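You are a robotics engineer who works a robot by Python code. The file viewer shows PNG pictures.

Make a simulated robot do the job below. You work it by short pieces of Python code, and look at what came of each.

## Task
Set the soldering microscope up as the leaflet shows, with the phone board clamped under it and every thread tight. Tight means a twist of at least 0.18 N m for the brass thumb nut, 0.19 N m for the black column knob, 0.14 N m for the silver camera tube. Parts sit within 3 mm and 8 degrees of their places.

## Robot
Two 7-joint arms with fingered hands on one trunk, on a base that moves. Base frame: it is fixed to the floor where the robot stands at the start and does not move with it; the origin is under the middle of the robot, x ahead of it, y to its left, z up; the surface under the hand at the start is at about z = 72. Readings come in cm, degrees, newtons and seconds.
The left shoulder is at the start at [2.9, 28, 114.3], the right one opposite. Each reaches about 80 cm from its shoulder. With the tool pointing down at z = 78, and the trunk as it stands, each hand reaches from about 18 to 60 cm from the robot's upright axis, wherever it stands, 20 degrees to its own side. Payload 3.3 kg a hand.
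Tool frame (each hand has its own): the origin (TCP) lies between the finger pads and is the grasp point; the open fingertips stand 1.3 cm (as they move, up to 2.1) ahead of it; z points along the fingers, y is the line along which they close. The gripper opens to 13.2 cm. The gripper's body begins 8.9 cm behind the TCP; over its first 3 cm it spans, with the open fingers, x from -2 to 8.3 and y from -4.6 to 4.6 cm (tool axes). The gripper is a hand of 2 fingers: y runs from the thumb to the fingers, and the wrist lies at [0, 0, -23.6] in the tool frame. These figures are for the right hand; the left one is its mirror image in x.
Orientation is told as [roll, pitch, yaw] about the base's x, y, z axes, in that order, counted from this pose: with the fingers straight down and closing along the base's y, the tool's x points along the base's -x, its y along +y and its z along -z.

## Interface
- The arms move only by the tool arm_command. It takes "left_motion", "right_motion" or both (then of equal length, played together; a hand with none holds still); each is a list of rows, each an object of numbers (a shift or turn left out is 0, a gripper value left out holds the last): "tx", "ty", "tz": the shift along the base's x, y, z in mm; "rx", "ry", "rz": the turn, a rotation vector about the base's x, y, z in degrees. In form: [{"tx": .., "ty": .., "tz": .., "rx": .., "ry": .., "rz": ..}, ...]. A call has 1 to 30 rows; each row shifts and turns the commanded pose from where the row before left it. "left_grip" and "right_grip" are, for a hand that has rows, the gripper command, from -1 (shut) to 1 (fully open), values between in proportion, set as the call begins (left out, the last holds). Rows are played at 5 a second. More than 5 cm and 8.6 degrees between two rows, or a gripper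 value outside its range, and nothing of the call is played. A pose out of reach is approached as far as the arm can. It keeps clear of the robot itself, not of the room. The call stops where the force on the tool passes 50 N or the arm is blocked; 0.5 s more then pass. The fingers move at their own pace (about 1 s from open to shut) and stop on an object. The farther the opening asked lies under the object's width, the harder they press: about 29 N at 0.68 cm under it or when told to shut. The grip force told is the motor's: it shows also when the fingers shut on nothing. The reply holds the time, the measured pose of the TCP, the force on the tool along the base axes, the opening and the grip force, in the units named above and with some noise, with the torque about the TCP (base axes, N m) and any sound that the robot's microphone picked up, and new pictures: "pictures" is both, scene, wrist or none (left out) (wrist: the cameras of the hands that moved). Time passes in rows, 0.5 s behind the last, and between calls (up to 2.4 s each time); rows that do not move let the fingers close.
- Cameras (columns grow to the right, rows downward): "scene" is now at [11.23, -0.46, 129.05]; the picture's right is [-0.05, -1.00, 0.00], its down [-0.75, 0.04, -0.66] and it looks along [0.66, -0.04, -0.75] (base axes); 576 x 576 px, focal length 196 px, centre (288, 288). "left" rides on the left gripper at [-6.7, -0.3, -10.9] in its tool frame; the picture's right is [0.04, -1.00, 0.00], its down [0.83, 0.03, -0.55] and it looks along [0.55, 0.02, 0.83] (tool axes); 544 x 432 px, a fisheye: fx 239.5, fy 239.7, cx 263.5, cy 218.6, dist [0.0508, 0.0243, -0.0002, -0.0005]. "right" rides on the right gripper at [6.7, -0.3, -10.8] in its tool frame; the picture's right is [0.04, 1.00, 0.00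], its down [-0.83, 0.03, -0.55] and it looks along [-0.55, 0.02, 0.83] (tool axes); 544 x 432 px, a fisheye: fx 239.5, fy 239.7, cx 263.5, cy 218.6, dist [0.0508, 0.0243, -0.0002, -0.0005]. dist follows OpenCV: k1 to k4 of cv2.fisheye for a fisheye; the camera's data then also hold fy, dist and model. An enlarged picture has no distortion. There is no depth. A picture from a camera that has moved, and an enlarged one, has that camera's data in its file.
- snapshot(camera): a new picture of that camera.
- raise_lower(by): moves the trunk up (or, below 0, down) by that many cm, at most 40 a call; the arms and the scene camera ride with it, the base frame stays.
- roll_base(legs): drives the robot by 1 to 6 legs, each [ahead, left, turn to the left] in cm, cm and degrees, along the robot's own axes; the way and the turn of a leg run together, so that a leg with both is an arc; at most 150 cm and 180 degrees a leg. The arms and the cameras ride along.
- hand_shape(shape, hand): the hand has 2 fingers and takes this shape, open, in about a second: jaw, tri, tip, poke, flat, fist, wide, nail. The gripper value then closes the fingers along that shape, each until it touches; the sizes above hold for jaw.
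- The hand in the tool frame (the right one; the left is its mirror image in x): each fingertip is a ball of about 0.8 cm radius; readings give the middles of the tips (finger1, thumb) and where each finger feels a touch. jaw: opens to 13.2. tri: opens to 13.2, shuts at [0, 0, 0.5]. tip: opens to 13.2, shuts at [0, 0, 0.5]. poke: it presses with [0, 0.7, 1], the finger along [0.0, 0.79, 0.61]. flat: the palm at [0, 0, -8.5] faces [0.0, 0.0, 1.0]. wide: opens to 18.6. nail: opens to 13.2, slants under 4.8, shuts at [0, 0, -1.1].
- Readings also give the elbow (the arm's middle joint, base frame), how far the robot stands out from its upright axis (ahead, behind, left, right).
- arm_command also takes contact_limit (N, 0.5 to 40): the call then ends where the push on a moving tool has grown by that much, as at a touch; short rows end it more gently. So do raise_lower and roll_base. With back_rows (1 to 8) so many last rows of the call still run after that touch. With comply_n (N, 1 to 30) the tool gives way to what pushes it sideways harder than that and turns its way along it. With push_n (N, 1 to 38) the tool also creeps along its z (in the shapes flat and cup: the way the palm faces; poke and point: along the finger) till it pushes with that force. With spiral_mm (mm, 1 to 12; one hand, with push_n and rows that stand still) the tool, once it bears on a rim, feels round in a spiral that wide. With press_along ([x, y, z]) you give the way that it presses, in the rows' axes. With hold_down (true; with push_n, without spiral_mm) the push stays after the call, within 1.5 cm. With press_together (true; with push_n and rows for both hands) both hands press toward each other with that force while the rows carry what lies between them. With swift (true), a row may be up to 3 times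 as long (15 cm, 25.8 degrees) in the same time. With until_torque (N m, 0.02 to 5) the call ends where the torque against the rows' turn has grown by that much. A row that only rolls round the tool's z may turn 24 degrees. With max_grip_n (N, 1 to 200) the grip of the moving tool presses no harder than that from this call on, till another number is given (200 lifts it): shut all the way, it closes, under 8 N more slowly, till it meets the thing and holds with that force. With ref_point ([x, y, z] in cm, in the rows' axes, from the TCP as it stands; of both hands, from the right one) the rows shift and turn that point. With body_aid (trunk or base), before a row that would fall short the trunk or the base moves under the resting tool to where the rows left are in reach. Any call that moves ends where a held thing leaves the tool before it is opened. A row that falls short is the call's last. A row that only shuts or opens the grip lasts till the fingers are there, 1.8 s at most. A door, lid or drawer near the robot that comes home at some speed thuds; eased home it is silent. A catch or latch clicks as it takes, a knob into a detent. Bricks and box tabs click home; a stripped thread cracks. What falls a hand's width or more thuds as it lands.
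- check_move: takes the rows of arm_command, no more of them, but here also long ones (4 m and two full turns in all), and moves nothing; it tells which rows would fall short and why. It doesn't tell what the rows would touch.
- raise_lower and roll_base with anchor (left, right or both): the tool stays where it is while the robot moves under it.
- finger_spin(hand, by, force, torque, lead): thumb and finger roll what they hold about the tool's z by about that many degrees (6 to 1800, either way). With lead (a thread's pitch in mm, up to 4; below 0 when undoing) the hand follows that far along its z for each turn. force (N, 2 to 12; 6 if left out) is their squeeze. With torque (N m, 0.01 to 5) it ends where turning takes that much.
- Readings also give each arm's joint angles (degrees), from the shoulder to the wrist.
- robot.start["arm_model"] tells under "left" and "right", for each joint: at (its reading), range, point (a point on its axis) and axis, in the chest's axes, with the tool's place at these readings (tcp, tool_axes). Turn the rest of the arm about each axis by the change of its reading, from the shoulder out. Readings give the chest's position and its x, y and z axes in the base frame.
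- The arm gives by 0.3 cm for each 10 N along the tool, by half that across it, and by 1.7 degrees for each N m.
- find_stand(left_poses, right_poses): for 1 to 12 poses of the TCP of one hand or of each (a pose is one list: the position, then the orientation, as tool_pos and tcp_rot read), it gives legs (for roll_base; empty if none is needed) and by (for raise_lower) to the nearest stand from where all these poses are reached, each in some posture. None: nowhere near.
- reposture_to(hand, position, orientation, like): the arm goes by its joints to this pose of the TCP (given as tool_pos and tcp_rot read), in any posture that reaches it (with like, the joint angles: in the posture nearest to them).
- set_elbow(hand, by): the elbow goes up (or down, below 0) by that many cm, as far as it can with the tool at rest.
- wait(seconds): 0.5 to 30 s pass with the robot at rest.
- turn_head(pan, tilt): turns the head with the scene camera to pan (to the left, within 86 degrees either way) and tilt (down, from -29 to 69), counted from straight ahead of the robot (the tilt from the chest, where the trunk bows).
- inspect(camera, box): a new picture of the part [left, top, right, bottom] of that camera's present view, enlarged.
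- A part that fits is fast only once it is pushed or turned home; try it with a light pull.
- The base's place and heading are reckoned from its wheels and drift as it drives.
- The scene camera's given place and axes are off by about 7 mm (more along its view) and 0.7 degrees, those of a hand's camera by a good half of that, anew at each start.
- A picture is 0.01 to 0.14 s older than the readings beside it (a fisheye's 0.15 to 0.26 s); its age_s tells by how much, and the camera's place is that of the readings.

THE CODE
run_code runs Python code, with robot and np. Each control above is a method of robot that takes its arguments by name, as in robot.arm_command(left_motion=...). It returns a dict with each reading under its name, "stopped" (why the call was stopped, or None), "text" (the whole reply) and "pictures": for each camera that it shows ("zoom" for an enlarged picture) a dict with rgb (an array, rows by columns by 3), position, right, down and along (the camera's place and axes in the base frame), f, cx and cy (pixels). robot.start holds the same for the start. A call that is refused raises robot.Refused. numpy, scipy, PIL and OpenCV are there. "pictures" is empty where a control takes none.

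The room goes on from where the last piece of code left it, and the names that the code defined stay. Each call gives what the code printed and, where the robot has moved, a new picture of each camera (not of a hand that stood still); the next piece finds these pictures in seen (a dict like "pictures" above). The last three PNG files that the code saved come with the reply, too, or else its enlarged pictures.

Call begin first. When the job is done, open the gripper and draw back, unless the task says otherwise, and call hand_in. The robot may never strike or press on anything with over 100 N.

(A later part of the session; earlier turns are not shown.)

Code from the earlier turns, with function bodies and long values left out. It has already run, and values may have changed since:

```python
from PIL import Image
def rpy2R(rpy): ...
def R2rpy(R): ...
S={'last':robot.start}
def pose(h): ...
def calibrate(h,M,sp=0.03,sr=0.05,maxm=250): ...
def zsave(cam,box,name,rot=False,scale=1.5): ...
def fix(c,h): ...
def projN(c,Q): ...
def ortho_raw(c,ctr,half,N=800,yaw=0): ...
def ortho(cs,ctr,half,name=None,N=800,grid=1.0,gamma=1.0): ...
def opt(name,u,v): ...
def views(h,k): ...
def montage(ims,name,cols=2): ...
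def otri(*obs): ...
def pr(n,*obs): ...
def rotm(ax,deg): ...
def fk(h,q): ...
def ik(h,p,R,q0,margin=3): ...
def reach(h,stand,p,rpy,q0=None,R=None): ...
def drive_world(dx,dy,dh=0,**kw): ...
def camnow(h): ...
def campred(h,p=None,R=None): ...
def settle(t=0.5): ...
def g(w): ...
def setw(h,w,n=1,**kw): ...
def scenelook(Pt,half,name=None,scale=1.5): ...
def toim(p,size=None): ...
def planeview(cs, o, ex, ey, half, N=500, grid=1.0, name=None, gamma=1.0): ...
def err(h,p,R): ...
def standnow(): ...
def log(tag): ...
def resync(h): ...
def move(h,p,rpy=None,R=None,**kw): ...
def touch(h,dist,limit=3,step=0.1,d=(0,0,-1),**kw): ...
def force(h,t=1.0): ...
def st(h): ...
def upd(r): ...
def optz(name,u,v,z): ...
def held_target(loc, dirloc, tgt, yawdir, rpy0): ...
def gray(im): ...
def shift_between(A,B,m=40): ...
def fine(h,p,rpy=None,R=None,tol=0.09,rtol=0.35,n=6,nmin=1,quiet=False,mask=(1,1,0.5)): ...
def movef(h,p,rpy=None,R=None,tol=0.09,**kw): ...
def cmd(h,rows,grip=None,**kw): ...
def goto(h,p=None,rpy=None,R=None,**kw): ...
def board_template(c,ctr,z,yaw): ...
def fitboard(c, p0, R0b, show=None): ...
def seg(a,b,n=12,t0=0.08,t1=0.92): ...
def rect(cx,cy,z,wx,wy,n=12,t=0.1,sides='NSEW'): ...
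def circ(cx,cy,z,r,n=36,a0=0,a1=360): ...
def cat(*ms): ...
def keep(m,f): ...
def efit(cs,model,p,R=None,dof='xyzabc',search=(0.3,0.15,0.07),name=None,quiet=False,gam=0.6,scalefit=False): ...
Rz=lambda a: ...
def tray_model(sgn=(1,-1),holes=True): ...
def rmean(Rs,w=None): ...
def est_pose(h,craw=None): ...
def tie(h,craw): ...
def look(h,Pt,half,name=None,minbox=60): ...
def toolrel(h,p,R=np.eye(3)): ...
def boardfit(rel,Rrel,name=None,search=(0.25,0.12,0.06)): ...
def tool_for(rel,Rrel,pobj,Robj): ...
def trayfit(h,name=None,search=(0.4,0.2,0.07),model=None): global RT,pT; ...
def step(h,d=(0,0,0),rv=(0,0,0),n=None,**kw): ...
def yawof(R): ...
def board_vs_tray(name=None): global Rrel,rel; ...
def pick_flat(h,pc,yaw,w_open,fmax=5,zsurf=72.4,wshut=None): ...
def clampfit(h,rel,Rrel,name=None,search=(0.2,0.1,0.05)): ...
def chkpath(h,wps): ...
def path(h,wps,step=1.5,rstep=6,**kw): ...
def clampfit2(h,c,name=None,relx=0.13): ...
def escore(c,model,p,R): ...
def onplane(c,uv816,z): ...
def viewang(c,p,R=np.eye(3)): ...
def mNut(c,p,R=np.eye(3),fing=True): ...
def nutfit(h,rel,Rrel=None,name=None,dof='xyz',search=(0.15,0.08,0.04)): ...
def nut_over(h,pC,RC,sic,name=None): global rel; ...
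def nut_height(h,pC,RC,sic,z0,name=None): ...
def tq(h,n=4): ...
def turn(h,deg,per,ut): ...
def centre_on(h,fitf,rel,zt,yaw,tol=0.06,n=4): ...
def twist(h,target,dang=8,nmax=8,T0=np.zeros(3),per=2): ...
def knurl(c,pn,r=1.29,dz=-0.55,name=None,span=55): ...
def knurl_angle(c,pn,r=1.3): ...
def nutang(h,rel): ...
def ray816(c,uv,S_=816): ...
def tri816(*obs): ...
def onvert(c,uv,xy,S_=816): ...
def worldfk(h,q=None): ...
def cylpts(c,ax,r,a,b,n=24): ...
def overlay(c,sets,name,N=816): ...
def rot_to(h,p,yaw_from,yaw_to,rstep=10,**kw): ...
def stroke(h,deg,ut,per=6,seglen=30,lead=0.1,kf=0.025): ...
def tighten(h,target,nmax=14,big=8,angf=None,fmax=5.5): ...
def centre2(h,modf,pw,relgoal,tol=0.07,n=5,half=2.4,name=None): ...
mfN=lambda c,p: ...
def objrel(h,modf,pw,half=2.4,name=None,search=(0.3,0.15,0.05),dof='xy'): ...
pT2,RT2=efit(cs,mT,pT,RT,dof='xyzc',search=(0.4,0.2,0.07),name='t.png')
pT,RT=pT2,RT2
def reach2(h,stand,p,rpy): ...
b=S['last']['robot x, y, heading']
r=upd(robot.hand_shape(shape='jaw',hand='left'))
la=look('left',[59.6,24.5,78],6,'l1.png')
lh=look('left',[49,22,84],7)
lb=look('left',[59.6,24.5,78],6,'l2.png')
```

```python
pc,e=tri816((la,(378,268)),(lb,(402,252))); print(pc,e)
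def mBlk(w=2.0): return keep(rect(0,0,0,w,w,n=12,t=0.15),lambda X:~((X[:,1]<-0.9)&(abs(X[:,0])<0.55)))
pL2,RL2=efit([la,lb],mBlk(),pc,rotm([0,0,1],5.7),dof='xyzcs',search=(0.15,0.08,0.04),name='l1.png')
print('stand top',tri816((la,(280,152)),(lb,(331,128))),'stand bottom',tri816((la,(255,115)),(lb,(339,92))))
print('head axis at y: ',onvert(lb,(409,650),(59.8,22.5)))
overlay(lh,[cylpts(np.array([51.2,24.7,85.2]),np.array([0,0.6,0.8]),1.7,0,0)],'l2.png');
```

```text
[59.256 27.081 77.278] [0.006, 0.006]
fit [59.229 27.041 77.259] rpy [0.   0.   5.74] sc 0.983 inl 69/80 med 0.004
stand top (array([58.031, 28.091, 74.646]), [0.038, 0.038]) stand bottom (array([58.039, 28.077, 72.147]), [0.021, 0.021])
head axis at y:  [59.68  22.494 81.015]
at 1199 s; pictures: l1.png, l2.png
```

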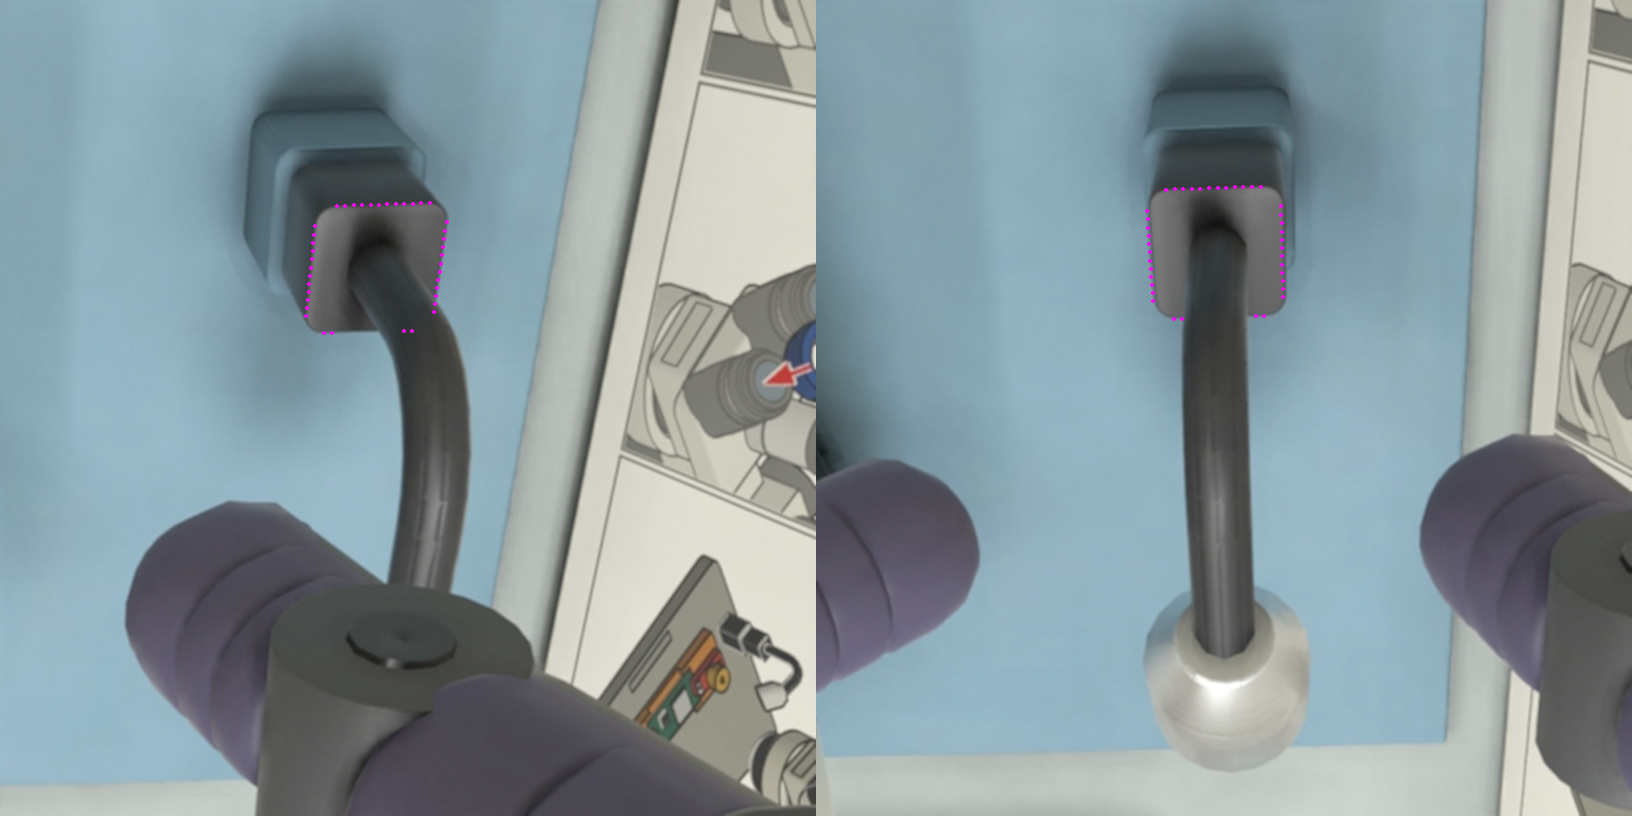

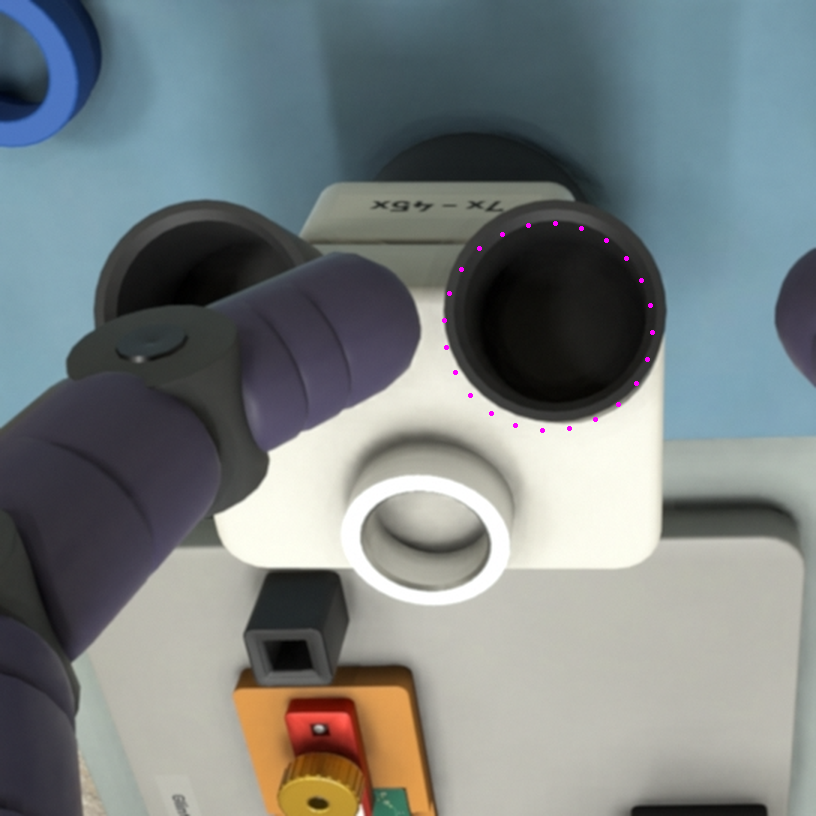

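```python
setw('left',2.8,2)
move('left',[59.5,27.3,84],[0,0,95.7],step=0.8,contact_limit=2.5)
move('left',[59.4,27.1,79.2],[0,0,95.7],step=0.5,contact_limit=2.5); settle()
c=look('left',pL2,3.5); pL2b,RL2b=efit([c],mBlk(1.97),pL2,RL2,dof='xyc',search=(0.25,0.1,0.04),name='l1.png'); print(toolrel('left',pL2b)[0]); st('left')
scenelook([56,26,82],10,'s1.png',816/576);
```

```text
fit [59.279 26.941 77.259] rpy [0.   0.   5.25] sc 1.000 inl 31/40 med 0.005
[0.103 0.148 2.014]
left pos [59.37, 27.02, 79.32] rot [0.0, 0.0, 95.9] F [0.9, 0.0, 0.7] T [0.0, 0.0, 0.03] w 2.72 gf 0.0 stop: None
   tips [[-0.02, 2.24, 0.44], [-0.02, -2.35, 0.48]] touch None sound None
at 1205 s; pictures: scene, left, l1.png, s1.png
```

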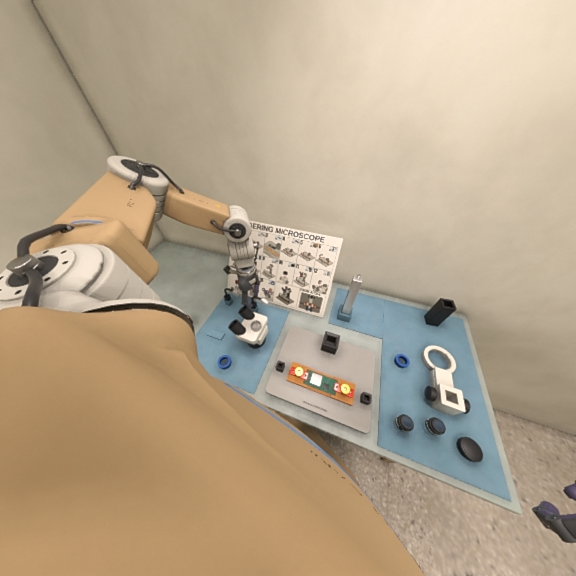

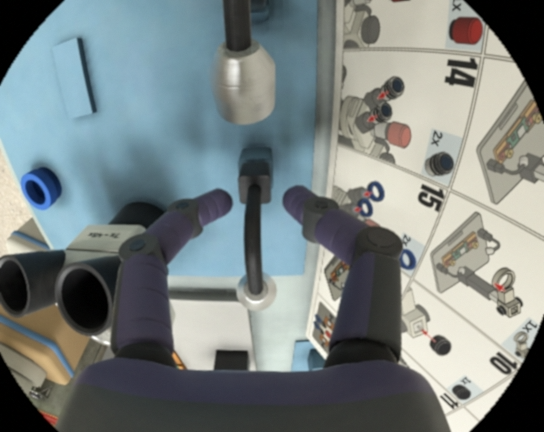

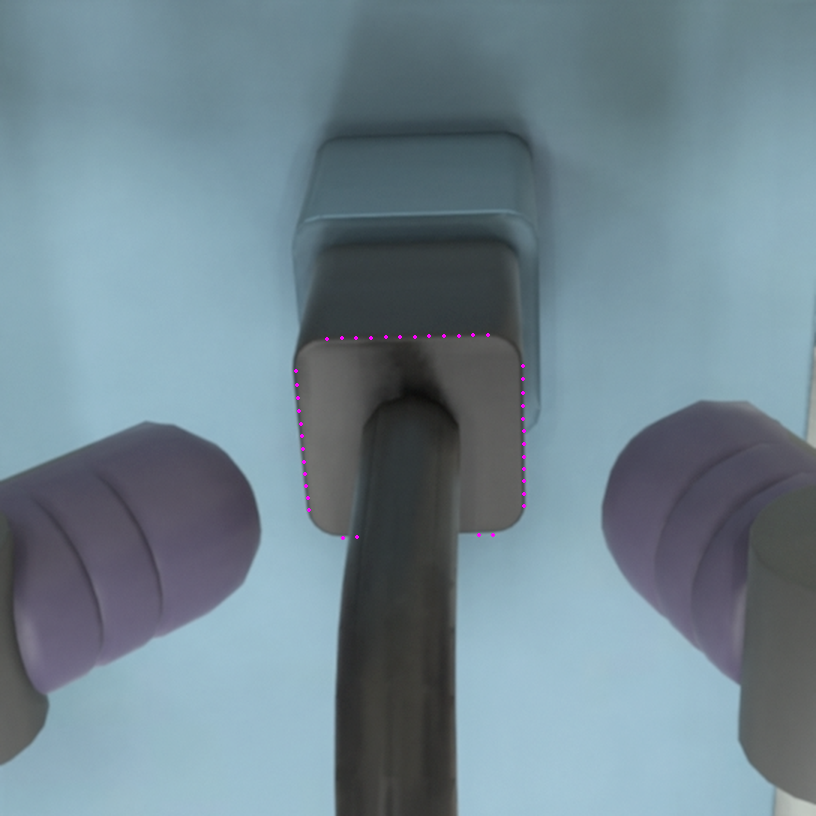

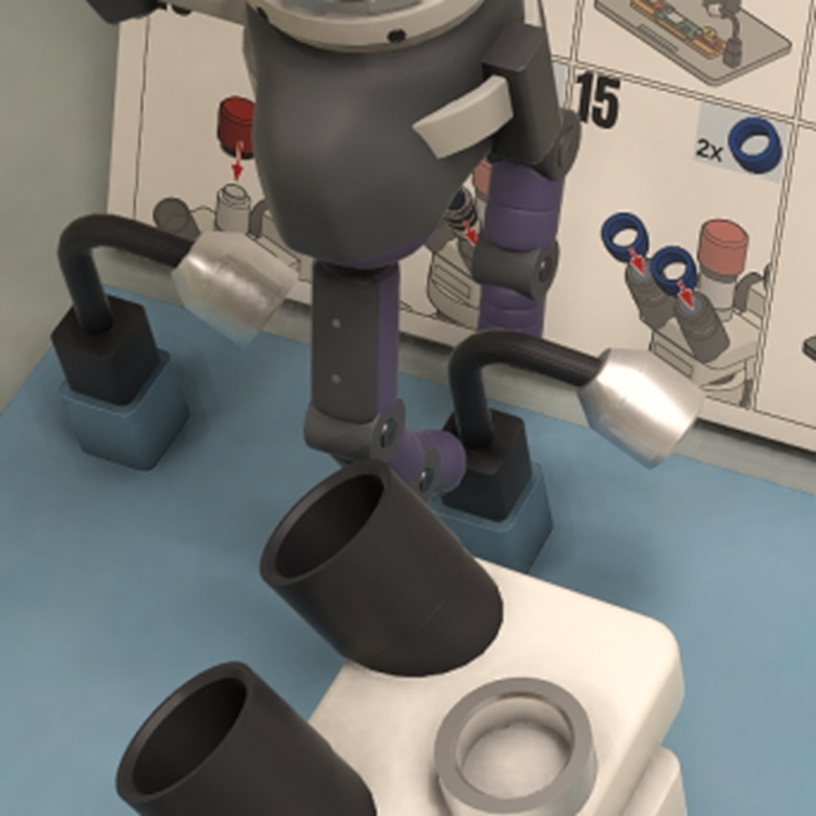

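```python
setw('left',3.2,2)
move('left',[59.27,26.8,76.75],[0,0,95.5],step=0.35,contact_limit=2.5); settle(); st('left')
c=look('left',pL2,3.5); pL2b,RL2b=efit([c],mBlk(1.97),pL2b,RL2b,dof='xyc',search=(0.25,0.1,0.04)); print(toolrel('left',pL2b)[0])
F0=tq('left',2)
cmd('left',[dict(tx=0)]*5,grip=-1,max_grip_n=20); st('left'); print(F0,tq('left',2))
r=cmd('left',[dict(tz=2.0)]*18,contact_limit=6); settle(); st('left'); print(tq('left',3))
p,R=pose('left'); c=look('left',p+np.array([0,0,0.5]),4.5,'l1.png')
scenelook([59,25,80],8,'s1.png',816/576);
```

```text
left pos [59.25, 26.67, 76.61] rot [0.2, 0.1, 95.3] F [0.4, 0.7, -0.8] T [-0.05, -0.02, 0.0] w 3.15 gf 0.1 stop: None
   tips [[0.0, 2.33, 0.54], [0.01, -2.41, 0.5]] touch None sound None
fit [59.251 26.858 77.259] rpy [0.   0.   5.48] sc 1.000 inl 27/40 med 0.004
[-0.101  0.013 -0.581]
left pos [59.24, 26.67, 76.58] rot [0.2, 0.1, 95.3] F [-0.7, -0.3, 0.6] T [0.06, 0.01, -0.03] w 1.6 gf 19.6 stop: None
   tips [[0.0, 1.5, 0.46], [-0.05, -1.52, 0.35]] touch [[0.04, 1.04, 0.54], [0.02, -1.09, 0.34]] sound None
(array([-0.01 ,  0.015, -0.015]), array([-0.15, -0.05,  0.05])) (array([ 0.   , -0.015, -0.015]), array([0.  , 0.05, 0.3 ]))
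left pos [59.23, 26.84, 80.22] rot [0.2, 0.1, 95.3] F [-0.8, 0.5, -1.1] T [0.01, 0.02, 0.01] w 1.6 gf 20.1 stop: None
   tips [[0.0, 1.5, 0.46], [-0.05, -1.52, 0.35]] touch [[0.0, 0.94, 0.53], [0.0, -1.0, 0.42]] sound None
(array([ 0.017,  0.033, -0.003]), array([-0.467,  0.033, -0.633]))
at 1219 s; pictures: scene, left, l1.png, s1.png
```

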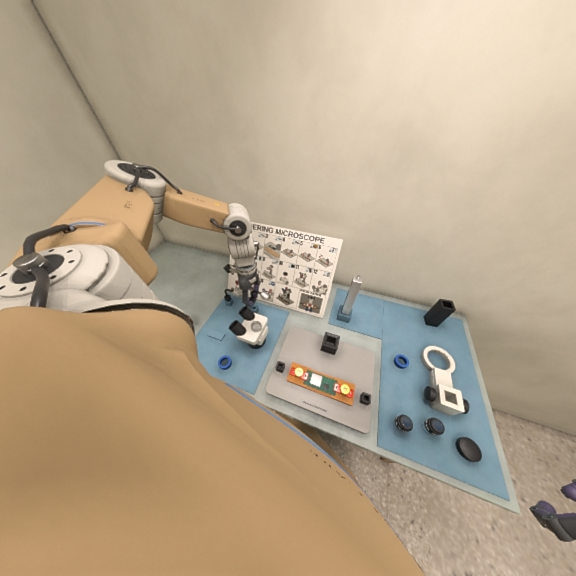

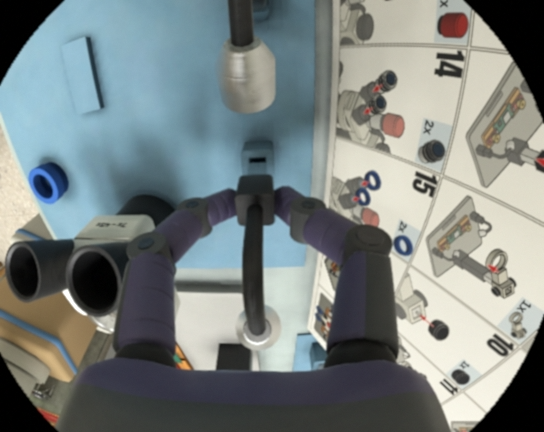

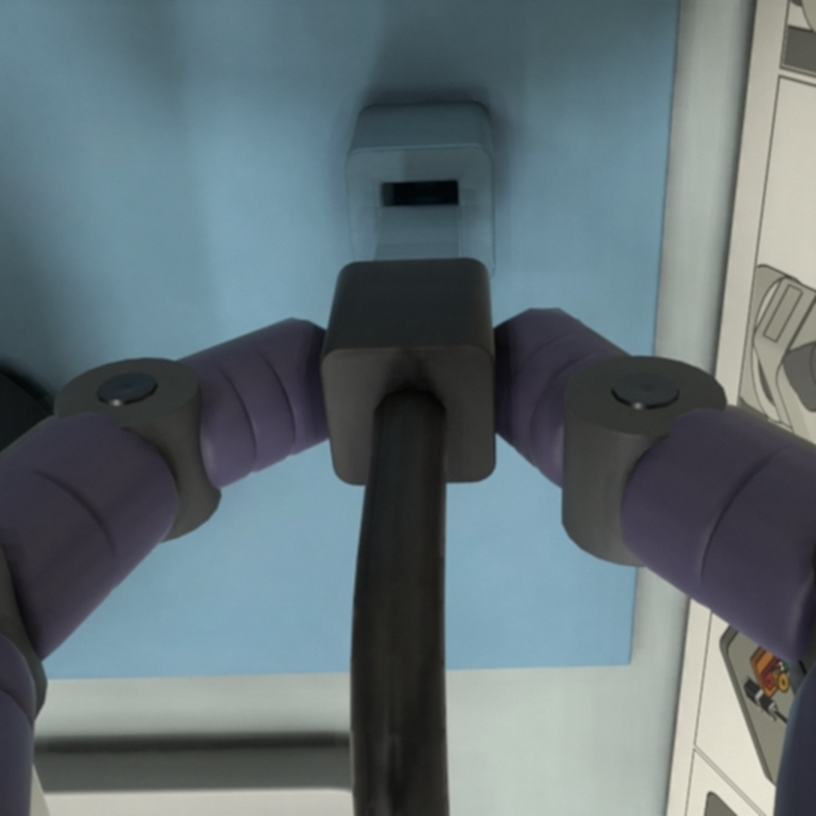

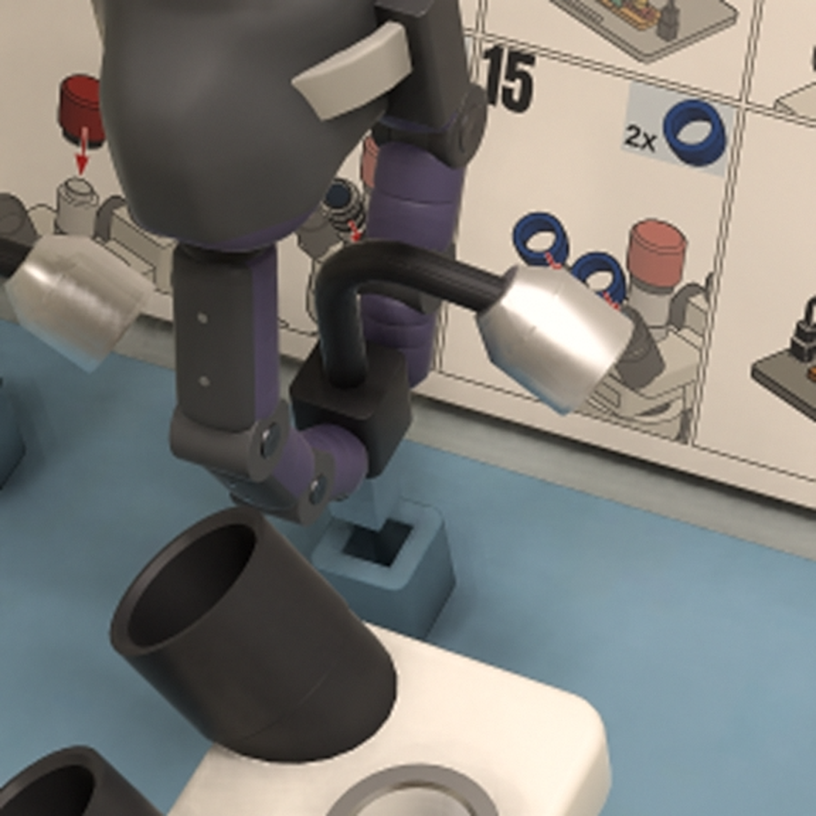

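```python
p,R=c['tool']
pb,Rb=efit([c],mBlk(1.97),p+R@np.array([-0.1,0.01,-0.58]),RL2b,dof='xyc',search=(0.2,0.1,0.04))
def onplaneN(c,uv,p0,n):
    o=np.array(c['position']); d=ray816(c,uv); return o+d*((np.array(p0)-o)@n)/(d@n)
ny=Rb[:,1]
print('blk bottom',Rb.T@(onplaneN(c,(410,259),pb+ny*0.985,ny)-pb))
for hw in (0.5,0.57):
    print('pin',hw,Rb.T@(onplaneN(c,(379,208),pb+ny*hw,ny)-pb),Rb.T@(onplaneN(c,(460,206),pb+ny*hw,ny)-pb))
relL,RrelL=R.T@(pb-p),R.T@Rb; print(relL)
wps=[([59.6,26.5,85.5],[0,0,95.3]),([59,11,85.5],[0,0,95.3]),([50,5.5,85.5],[0,0,95.5]),([43.5,6.0,84],[0,0,95.7])]
print(chkpath('left',wps+[([43.4,7.3,82],[0,0,95.7]),([43.4,7.3,78],[0,0,95.7])]))
```

```text
fit [59.203 26.794 80.856] rpy [0.   0.   5.65] sc 1.000 inl 34/40 med 0.008
blk bottom [-0.024  0.985 -2.496]
pin 0.5 [-0.671  0.5   -5.771] [ 0.648  0.5   -5.721]
pin 0.57 [-0.655  0.57  -5.581] [ 0.649  0.57  -5.532]
[-0.001  0.046 -0.58 ]
(8, 'every row is in reach\nleft fingertips at the last pose, as now bent (base frame): [[41.9, 7.1, 77.6], [44.9, 7.4, 77.7]]')
at 1219 s; pictures: scene
```

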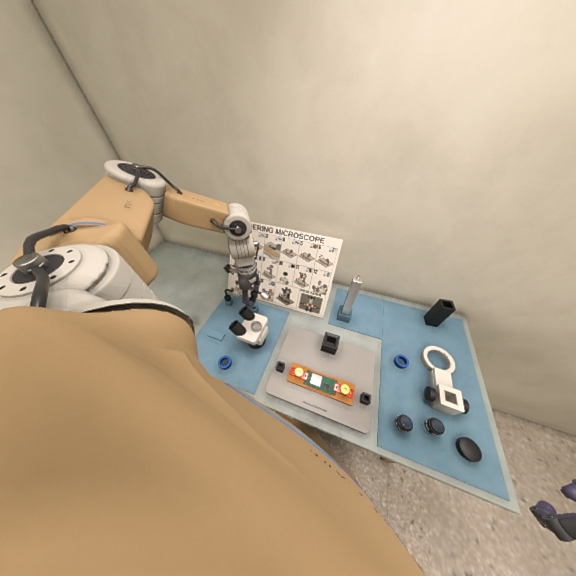

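```python
path('left',wps[:1],step=0.6,contact_limit=4)
path('left',wps[1:],step=1.5); settle(); st('left')
p,R=pose('left'); c=look('left',p+np.array([0,0.8,-2.5]),4.0,'l1.png')
z=scenelook([43.5,5,81],7,'s1.png',816/576)
```

```text
left pos [43.52, 5.81, 83.96] rot [0.2, 0.0, 95.3] F [0.6, 0.1, -1.3] T [-0.01, 0.0, 0.02] w 1.6 gf 20.2 stop: None
   tips [[0.0, 1.5, 0.46], [-0.05, -1.52, 0.35]] touch [[0.01, 1.09, 0.53], [-0.04, -0.85, 0.47]] sound None
at 1227 s; pictures: scene, left, l1.png, s1.png
```

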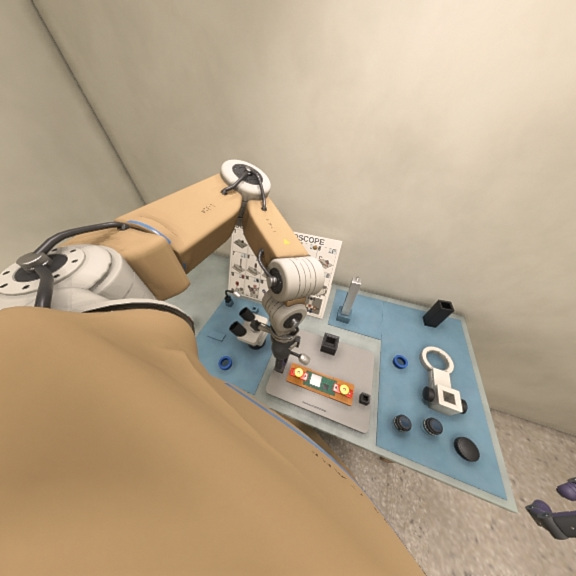

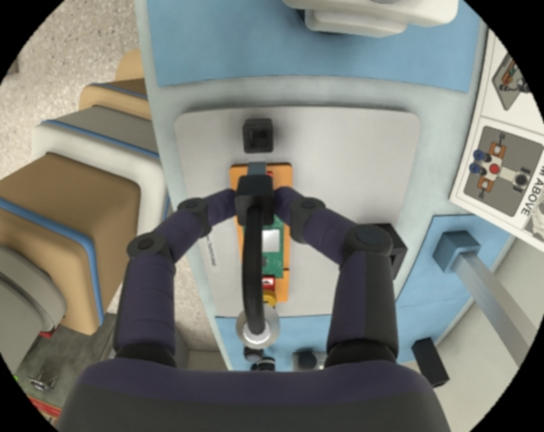

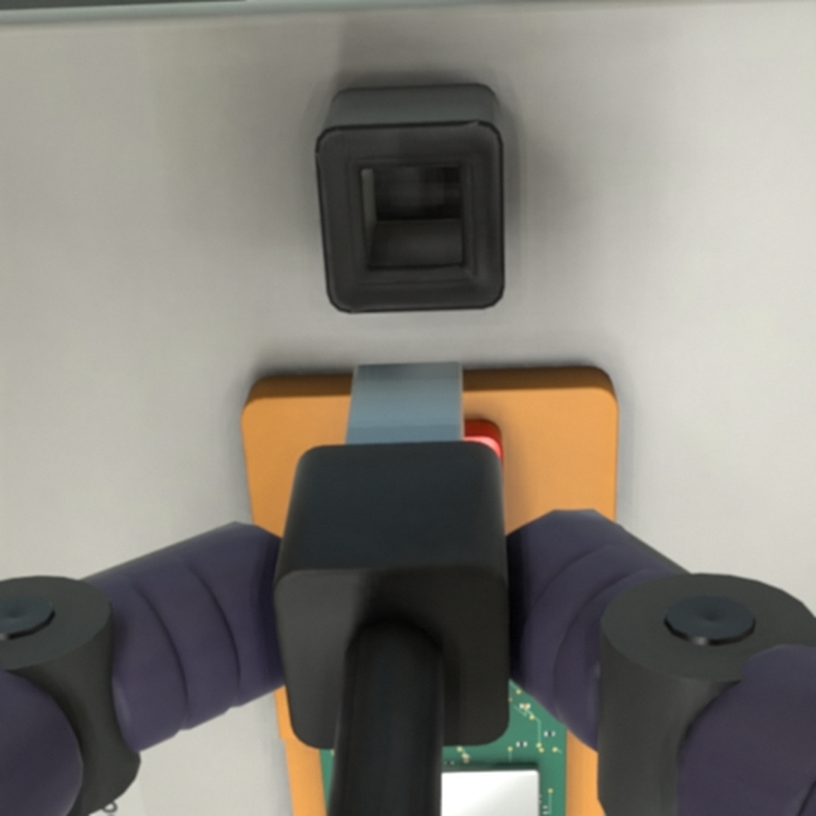

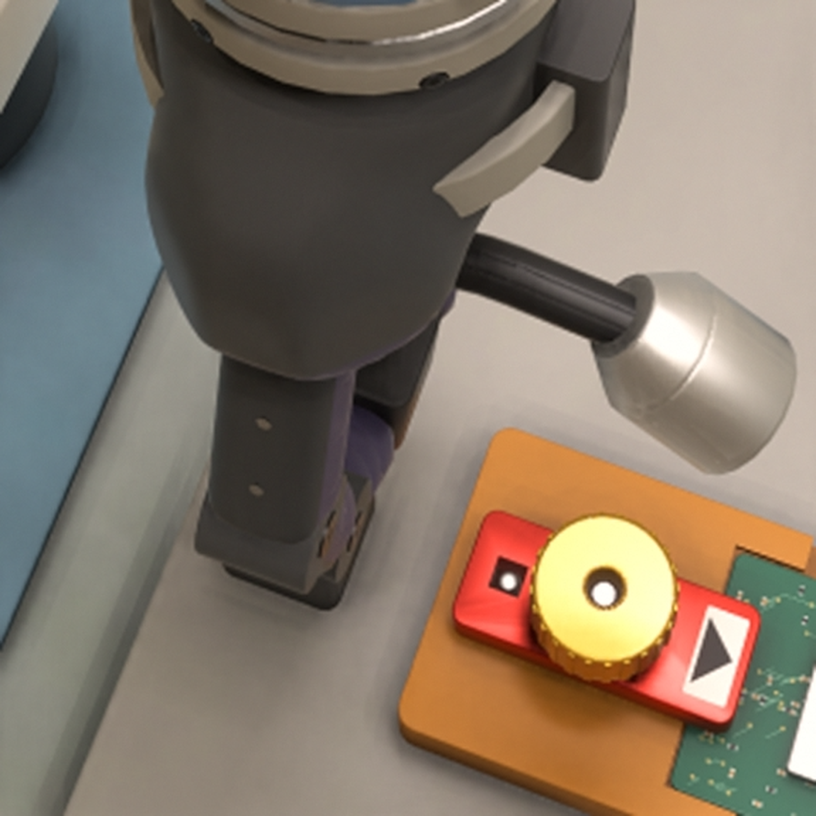

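```python
ny0=RL2[:,1]
print('lb: blk bottom',RL2.T@(onplaneN(lb,(402,141),pL2+ny0*0.985,ny0)-pL2),'top',RL2.T@(onplaneN(lb,(400,187),pL2+ny0*0.985,ny0)-pL2))
print('la: blk bottom',RL2.T@(onplaneN(la,(350,165),pL2+ny0*0.985,ny0)-pL2),'top',RL2.T@(onplaneN(la,(380,205),pL2+ny0*0.985,ny0)-pL2))
p,R=c['tool']
pb,Rb=efit([c],mBlk(1.97),p+R@relL,R@RrelL,dof='xyc',search=(0.2,0.1,0.04)); ny=Rb[:,1]
print('now blk bottom',Rb.T@(onplaneN(c,(400,443),pb+ny*0.985,ny)-pb))
for hw in (0.55,0.6,0.9):
    print('pin',hw,Rb.T@(onplaneN(c,(355,365),pb+ny*hw,ny)-pb),Rb.T@(onplaneN(c,(461,362),pb+ny*hw,ny)-pb))
mSock=cat(rect(0,0,0,2.4,2.4,n=10,t=0.18))
pS,RS=efit([c],mSock,onplane(c,(410,215),76.55),RT,dof='xycs',search=(0.15,0.08,0.04),name='l1.png')
print([RS.T@(onplane(c,uv,76.35)-pS) for uv in [(362,167),(460,164),(367,267),(463,265)]])
im=Image.fromarray((255*(np.asarray(lb['rgb'])/255)**0.6).astype(np.uint8)).resize((816,816),Image.LANCZOS).crop((300,60,504,340)).resize((612,840),Image.LANCZOS); im.save('l2.png')
```

```text
lb: blk bottom [ 0.036  0.985 -2.529] top [ 0.039  0.985 -0.046]
la: blk bottom [-0.023  0.985 -2.225] top [-0.054  0.985  0.03 ]
fit [43.482  5.768 84.564] rpy [ 0.06 -0.01  4.86] sc 1.000 inl 27/40 med 0.008
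now blk bottom [-0.015  0.985 -2.649]
pin 0.55 [-0.698  0.55  -6.111] [ 0.607  0.55  -6.128]
pin 0.6 [-0.687  0.6   -5.974] [ 0.607  0.6   -5.99 ]
pin 0.9 [-0.62   0.9   -5.148] [ 0.609  0.9   -5.164]
fit [43.334  7.551 76.55 ] rpy [0.   0.   5.44] sc 0.993 inl 40/40 med 0.002
[array([-0.612,  0.633, -0.2  ]), array([ 0.644,  0.625, -0.2  ]), array([-0.634, -0.643, -0.2  ]), array([ 0.645, -0.662, -0.2  ])]
at 1227 s; pictures: l1.png, l2.png
```

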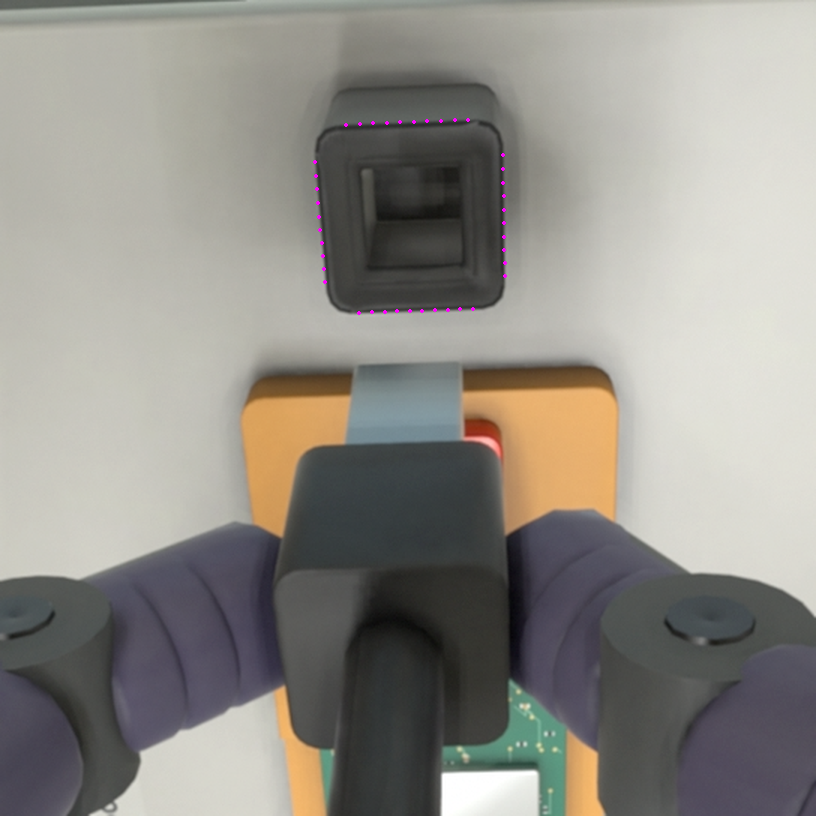

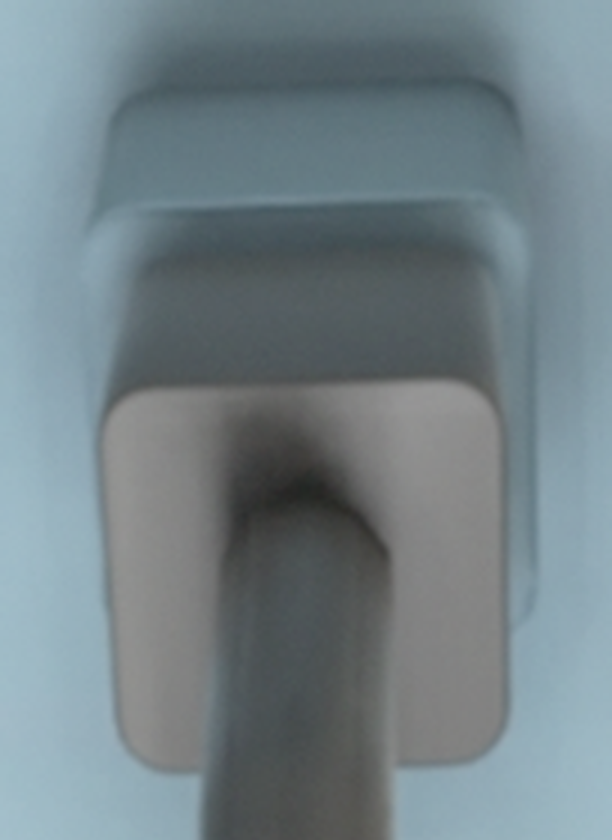

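```python
def mLamp(side=1):
    s=side
    top=rect(0,0,0,1.97,1.97,n=12,t=0.15)
    top=keep(top,lambda X:~((X[:,1]<-0.9)&(abs(X[:,0])<0.55)))
    return cat(top,seg([-0.75,s*0.985,-2.3],[0.75,s*0.985,-2.3],12),seg([-0.6,s*0.6,-4.75],[0.6,s*0.6,-4.75],12),
               seg([-0.6,s*0.6,-3.6],[-0.6,s*0.6,-4.7],6),seg([0.6,s*0.6,-3.6],[0.6,s*0.6,-4.7],6))
def lampfit(h,rel,Rrel,name=None,c=None,search=(0.15,0.08,0.04),model=None):
    if c is None:
        settle(); p,R=pose(h); c=look(h,p+R@(rel+Rrel@np.array([0,0.8,-3.0])),4.0)
    p,R=c['tool']; pb,Rb=efit([c],mLamp() if model is None else model,p+R@rel,R@Rrel,dof='xyzabc',search=search,name=name)
    return R.T@(pb-p),R.T@Rb,pb,Rb,c
R5=c['tool'][1].T@(Rb@rotm([1,0,0],4.5))
relL,RrelL,pb,Rb,_=lampfit('left',relL+np.array([0.05,0,0]),R5,'l1.png',c=c); print(relL)
Rg=rotm([0,0,1],5.5); top_goal=np.array([pS[0],pS[1],76.55+0.7+4.75])
pt,Rt=tool_for(relL,RrelL,top_goal,Rg); print(pt,R2rpy(Rt))
move('left',pt,R=Rt,step=0.5,contact_limit=3)
relL,RrelL,pb,Rb,c=lampfit('left',relL,RrelL,'l2.png')
mSockN=keep(mSock,lambda X:X[:,1]>-0.3)
pS2,_=efit([c],mSockN,pS,RS,dof='xy',search=(0.25,0.1,0.04),name='l3.png'); print('tip',pb-4.75*Rb[:,2],'sock',pS2)
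```

```text
fit [43.465  5.922 84.76 ] rpy [ 4.93 -0.42  5.27] sc 1.000 inl 63/76 med 0.003
[-0.09   0.039 -0.776]
[43.381  7.399 81.234] [ 0.559  4.889 95.707]
fit [43.456  7.648 82.013] rpy [ 0.41 -0.5   5.7 ] sc 1.000 inl 61/76 med 0.004
fit [43.205  7.6   76.55 ] rpy [0.   0.   5.44] sc 1.000 inl 17/24 med 0.003
tip [43.494  7.686 77.263] sock [43.205  7.6   76.55 ]
at 1230 s; pictures: scene, left, l1.png, l2.png, l3.png
```

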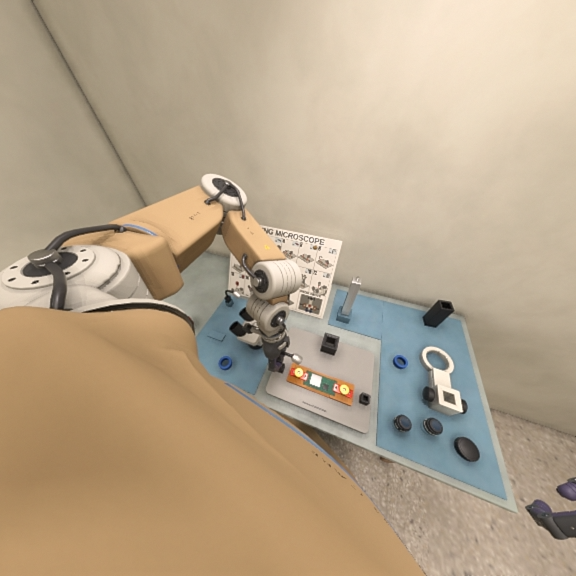

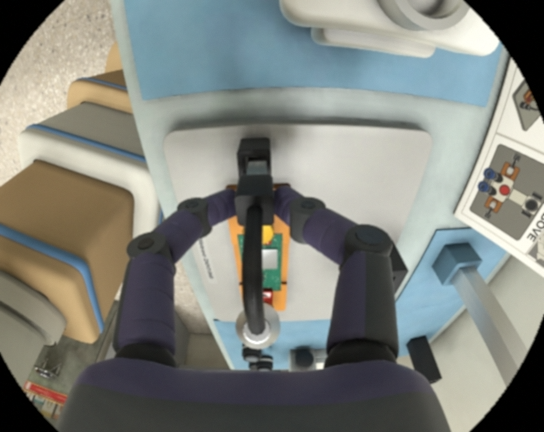

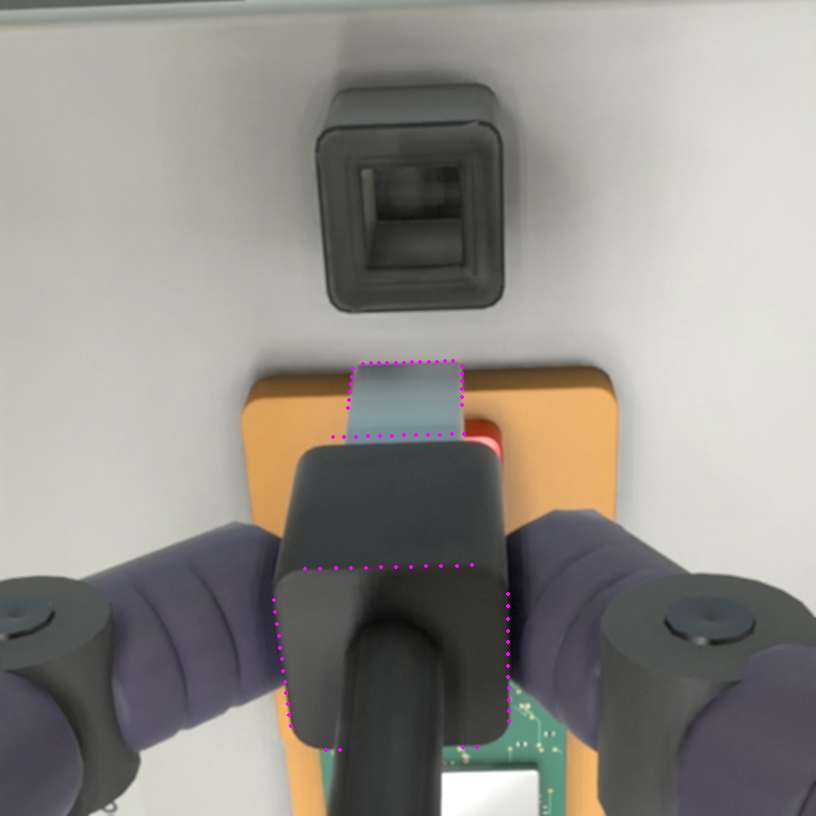

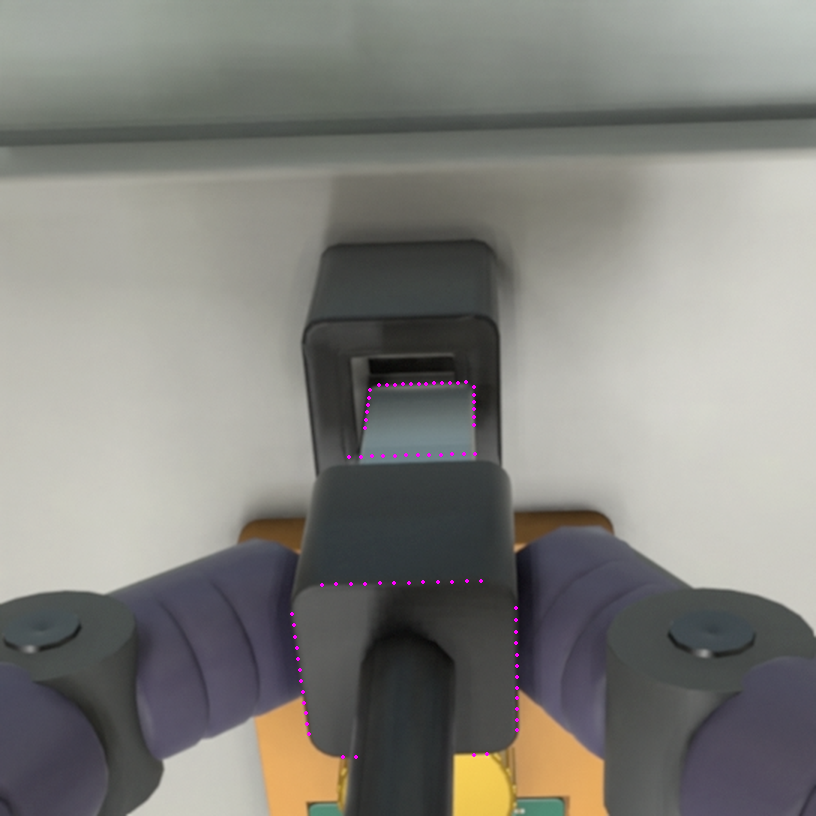

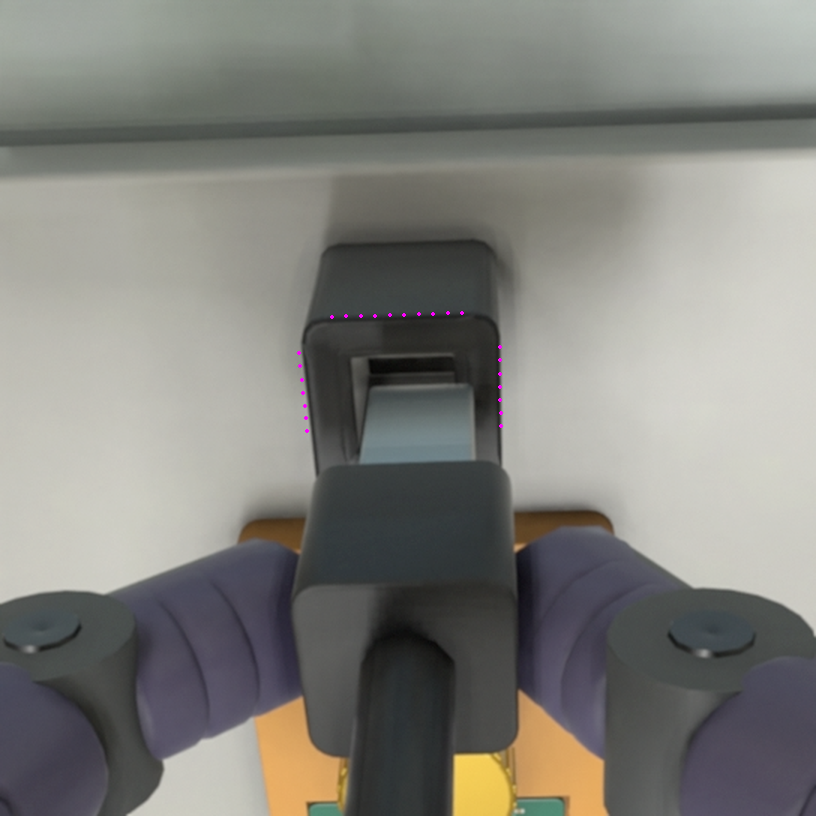

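```python
def insert(h,depth,dz=0.25,fz=3.0,kf=0.02,d=(0,0,-1),flim=5,verbose=True,F0=None):
    d=np.array(d,float); d/=np.linalg.norm(d); p0=pose(h)[0].copy()
    if F0 is None: F0=tq(h,2)[1]
    F=np.zeros(3)
    for i in range(int(depth/dz)+8):
        lat=F-d*(F@d); lat=np.where(np.abs(lat)>1.0,lat,0)*kf*10
        r=cmd(h,[dict(tx=float(lat[0]/2+d[0]*dz*5),ty=float(lat[1]/2+d[1]*dz*5),tz=float(lat[2]/2+d[2]*dz*5))]*2,contact_limit=flim)
        F=np.array(r[h+'_contact_force'])-F0; s=(pose(h)[0]-p0)@d
        if verbose: print('  s %.2f'%s,'F',F.round(1),'T',r[h+'_ft_torque'],'stop' if r['stopped'] else '')
        if -F@d>fz or s>=depth or (r['stopped'] and np.linalg.norm(F-d*(F@d))<2): break
    return s,F
cmd('left',[dict(tx=-2.5,ty=-0.7,tz=-2.5),dict(tx=0),dict(tx=0)],contact_limit=3)
relL,RrelL,pb,Rb,c=lampfit('left',relL,RrelL)
pS2,_=efit([c],mSockN,pS2,RS,dof='xy',search=(0.25,0.1,0.04),name='l3.png'); d=pS2-(pb-4.75*Rb[:,2]); print('d',d)
if np.hypot(d[0],d[1])>0.08: cmd('left',[dict(tx=float(d[0]*8),ty=float(d[1]*8)),dict(tx=0)],contact_limit=3)
s,F=insert('left',3.4)
relL,RrelL,pb,Rb,c=lampfit('left',relL,RrelL,'l2.png',model=mBlk(1.97))
```

```text
fit [43.192  7.479 81.773] rpy [ 0.49 -0.31  5.57] sc 1.000 inl 61/76 med 0.005
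fit [43.324  7.618 76.55 ] rpy [0.   0.   5.44] sc 1.000 inl 17/24 med 0.002
d [ 0.11   0.096 -0.473]
  s 0.30 F [ 0.8 -0.8  0.1] T [0.0, 0.0, -0.02] 
  s 0.37 F [ 1. -1.  1.] T [0.02, 0.02, 0.01] 
  s 0.74 F [-0.6 -0.6  0.5] T [-0.02, -0.01, -0.02] 
  s 0.94 F [ 1.2 -0.8  0.8] T [-0.01, 0.02, -0.02] 
  s 1.17 F [-0.2 -0.4  1.2] T [-0.03, 0.04, 0.0] 
  s 1.43 F [ 0.4 -1.   0.7] T [0.0, 0.03, 0.02] 
  s 1.61 F [-0.1 -0.6  0.3] T [0.02, 0.0, 0.02] 
  s 2.04 F [ 0.6 -1.2  1. ] T [0.0, -0.02, 0.02] 
  s 2.08 F [ 0.5 -1.   1.5] T [0.04, -0.01, 0.01] 
  s 2.41 F [ 0.4 -1.   0.5] T [0.0, 0.01, -0.01] 
  s 2.61 F [ 0.3 -0.3  1. ] T [0.02, -0.02, 0.0] 
  s 2.88 F [ 1.5 -0.4  1. ] T [0.0, -0.02, -0.01] 
  s 2.87 F [-0.1  0.6  1.2] T [-0.04, 0.05, -0.06] 
  s 3.08 F [-0.2  1.6  4.8] T [0.0, 0.02, -0.04] 
fit [43.285  7.463 78.702] rpy [ 3.62 -1.96  4.36] sc 1.000 inl 35/40 med 0.006
at 1244 s; pictures: scene, left, l3.png, l2.png
```

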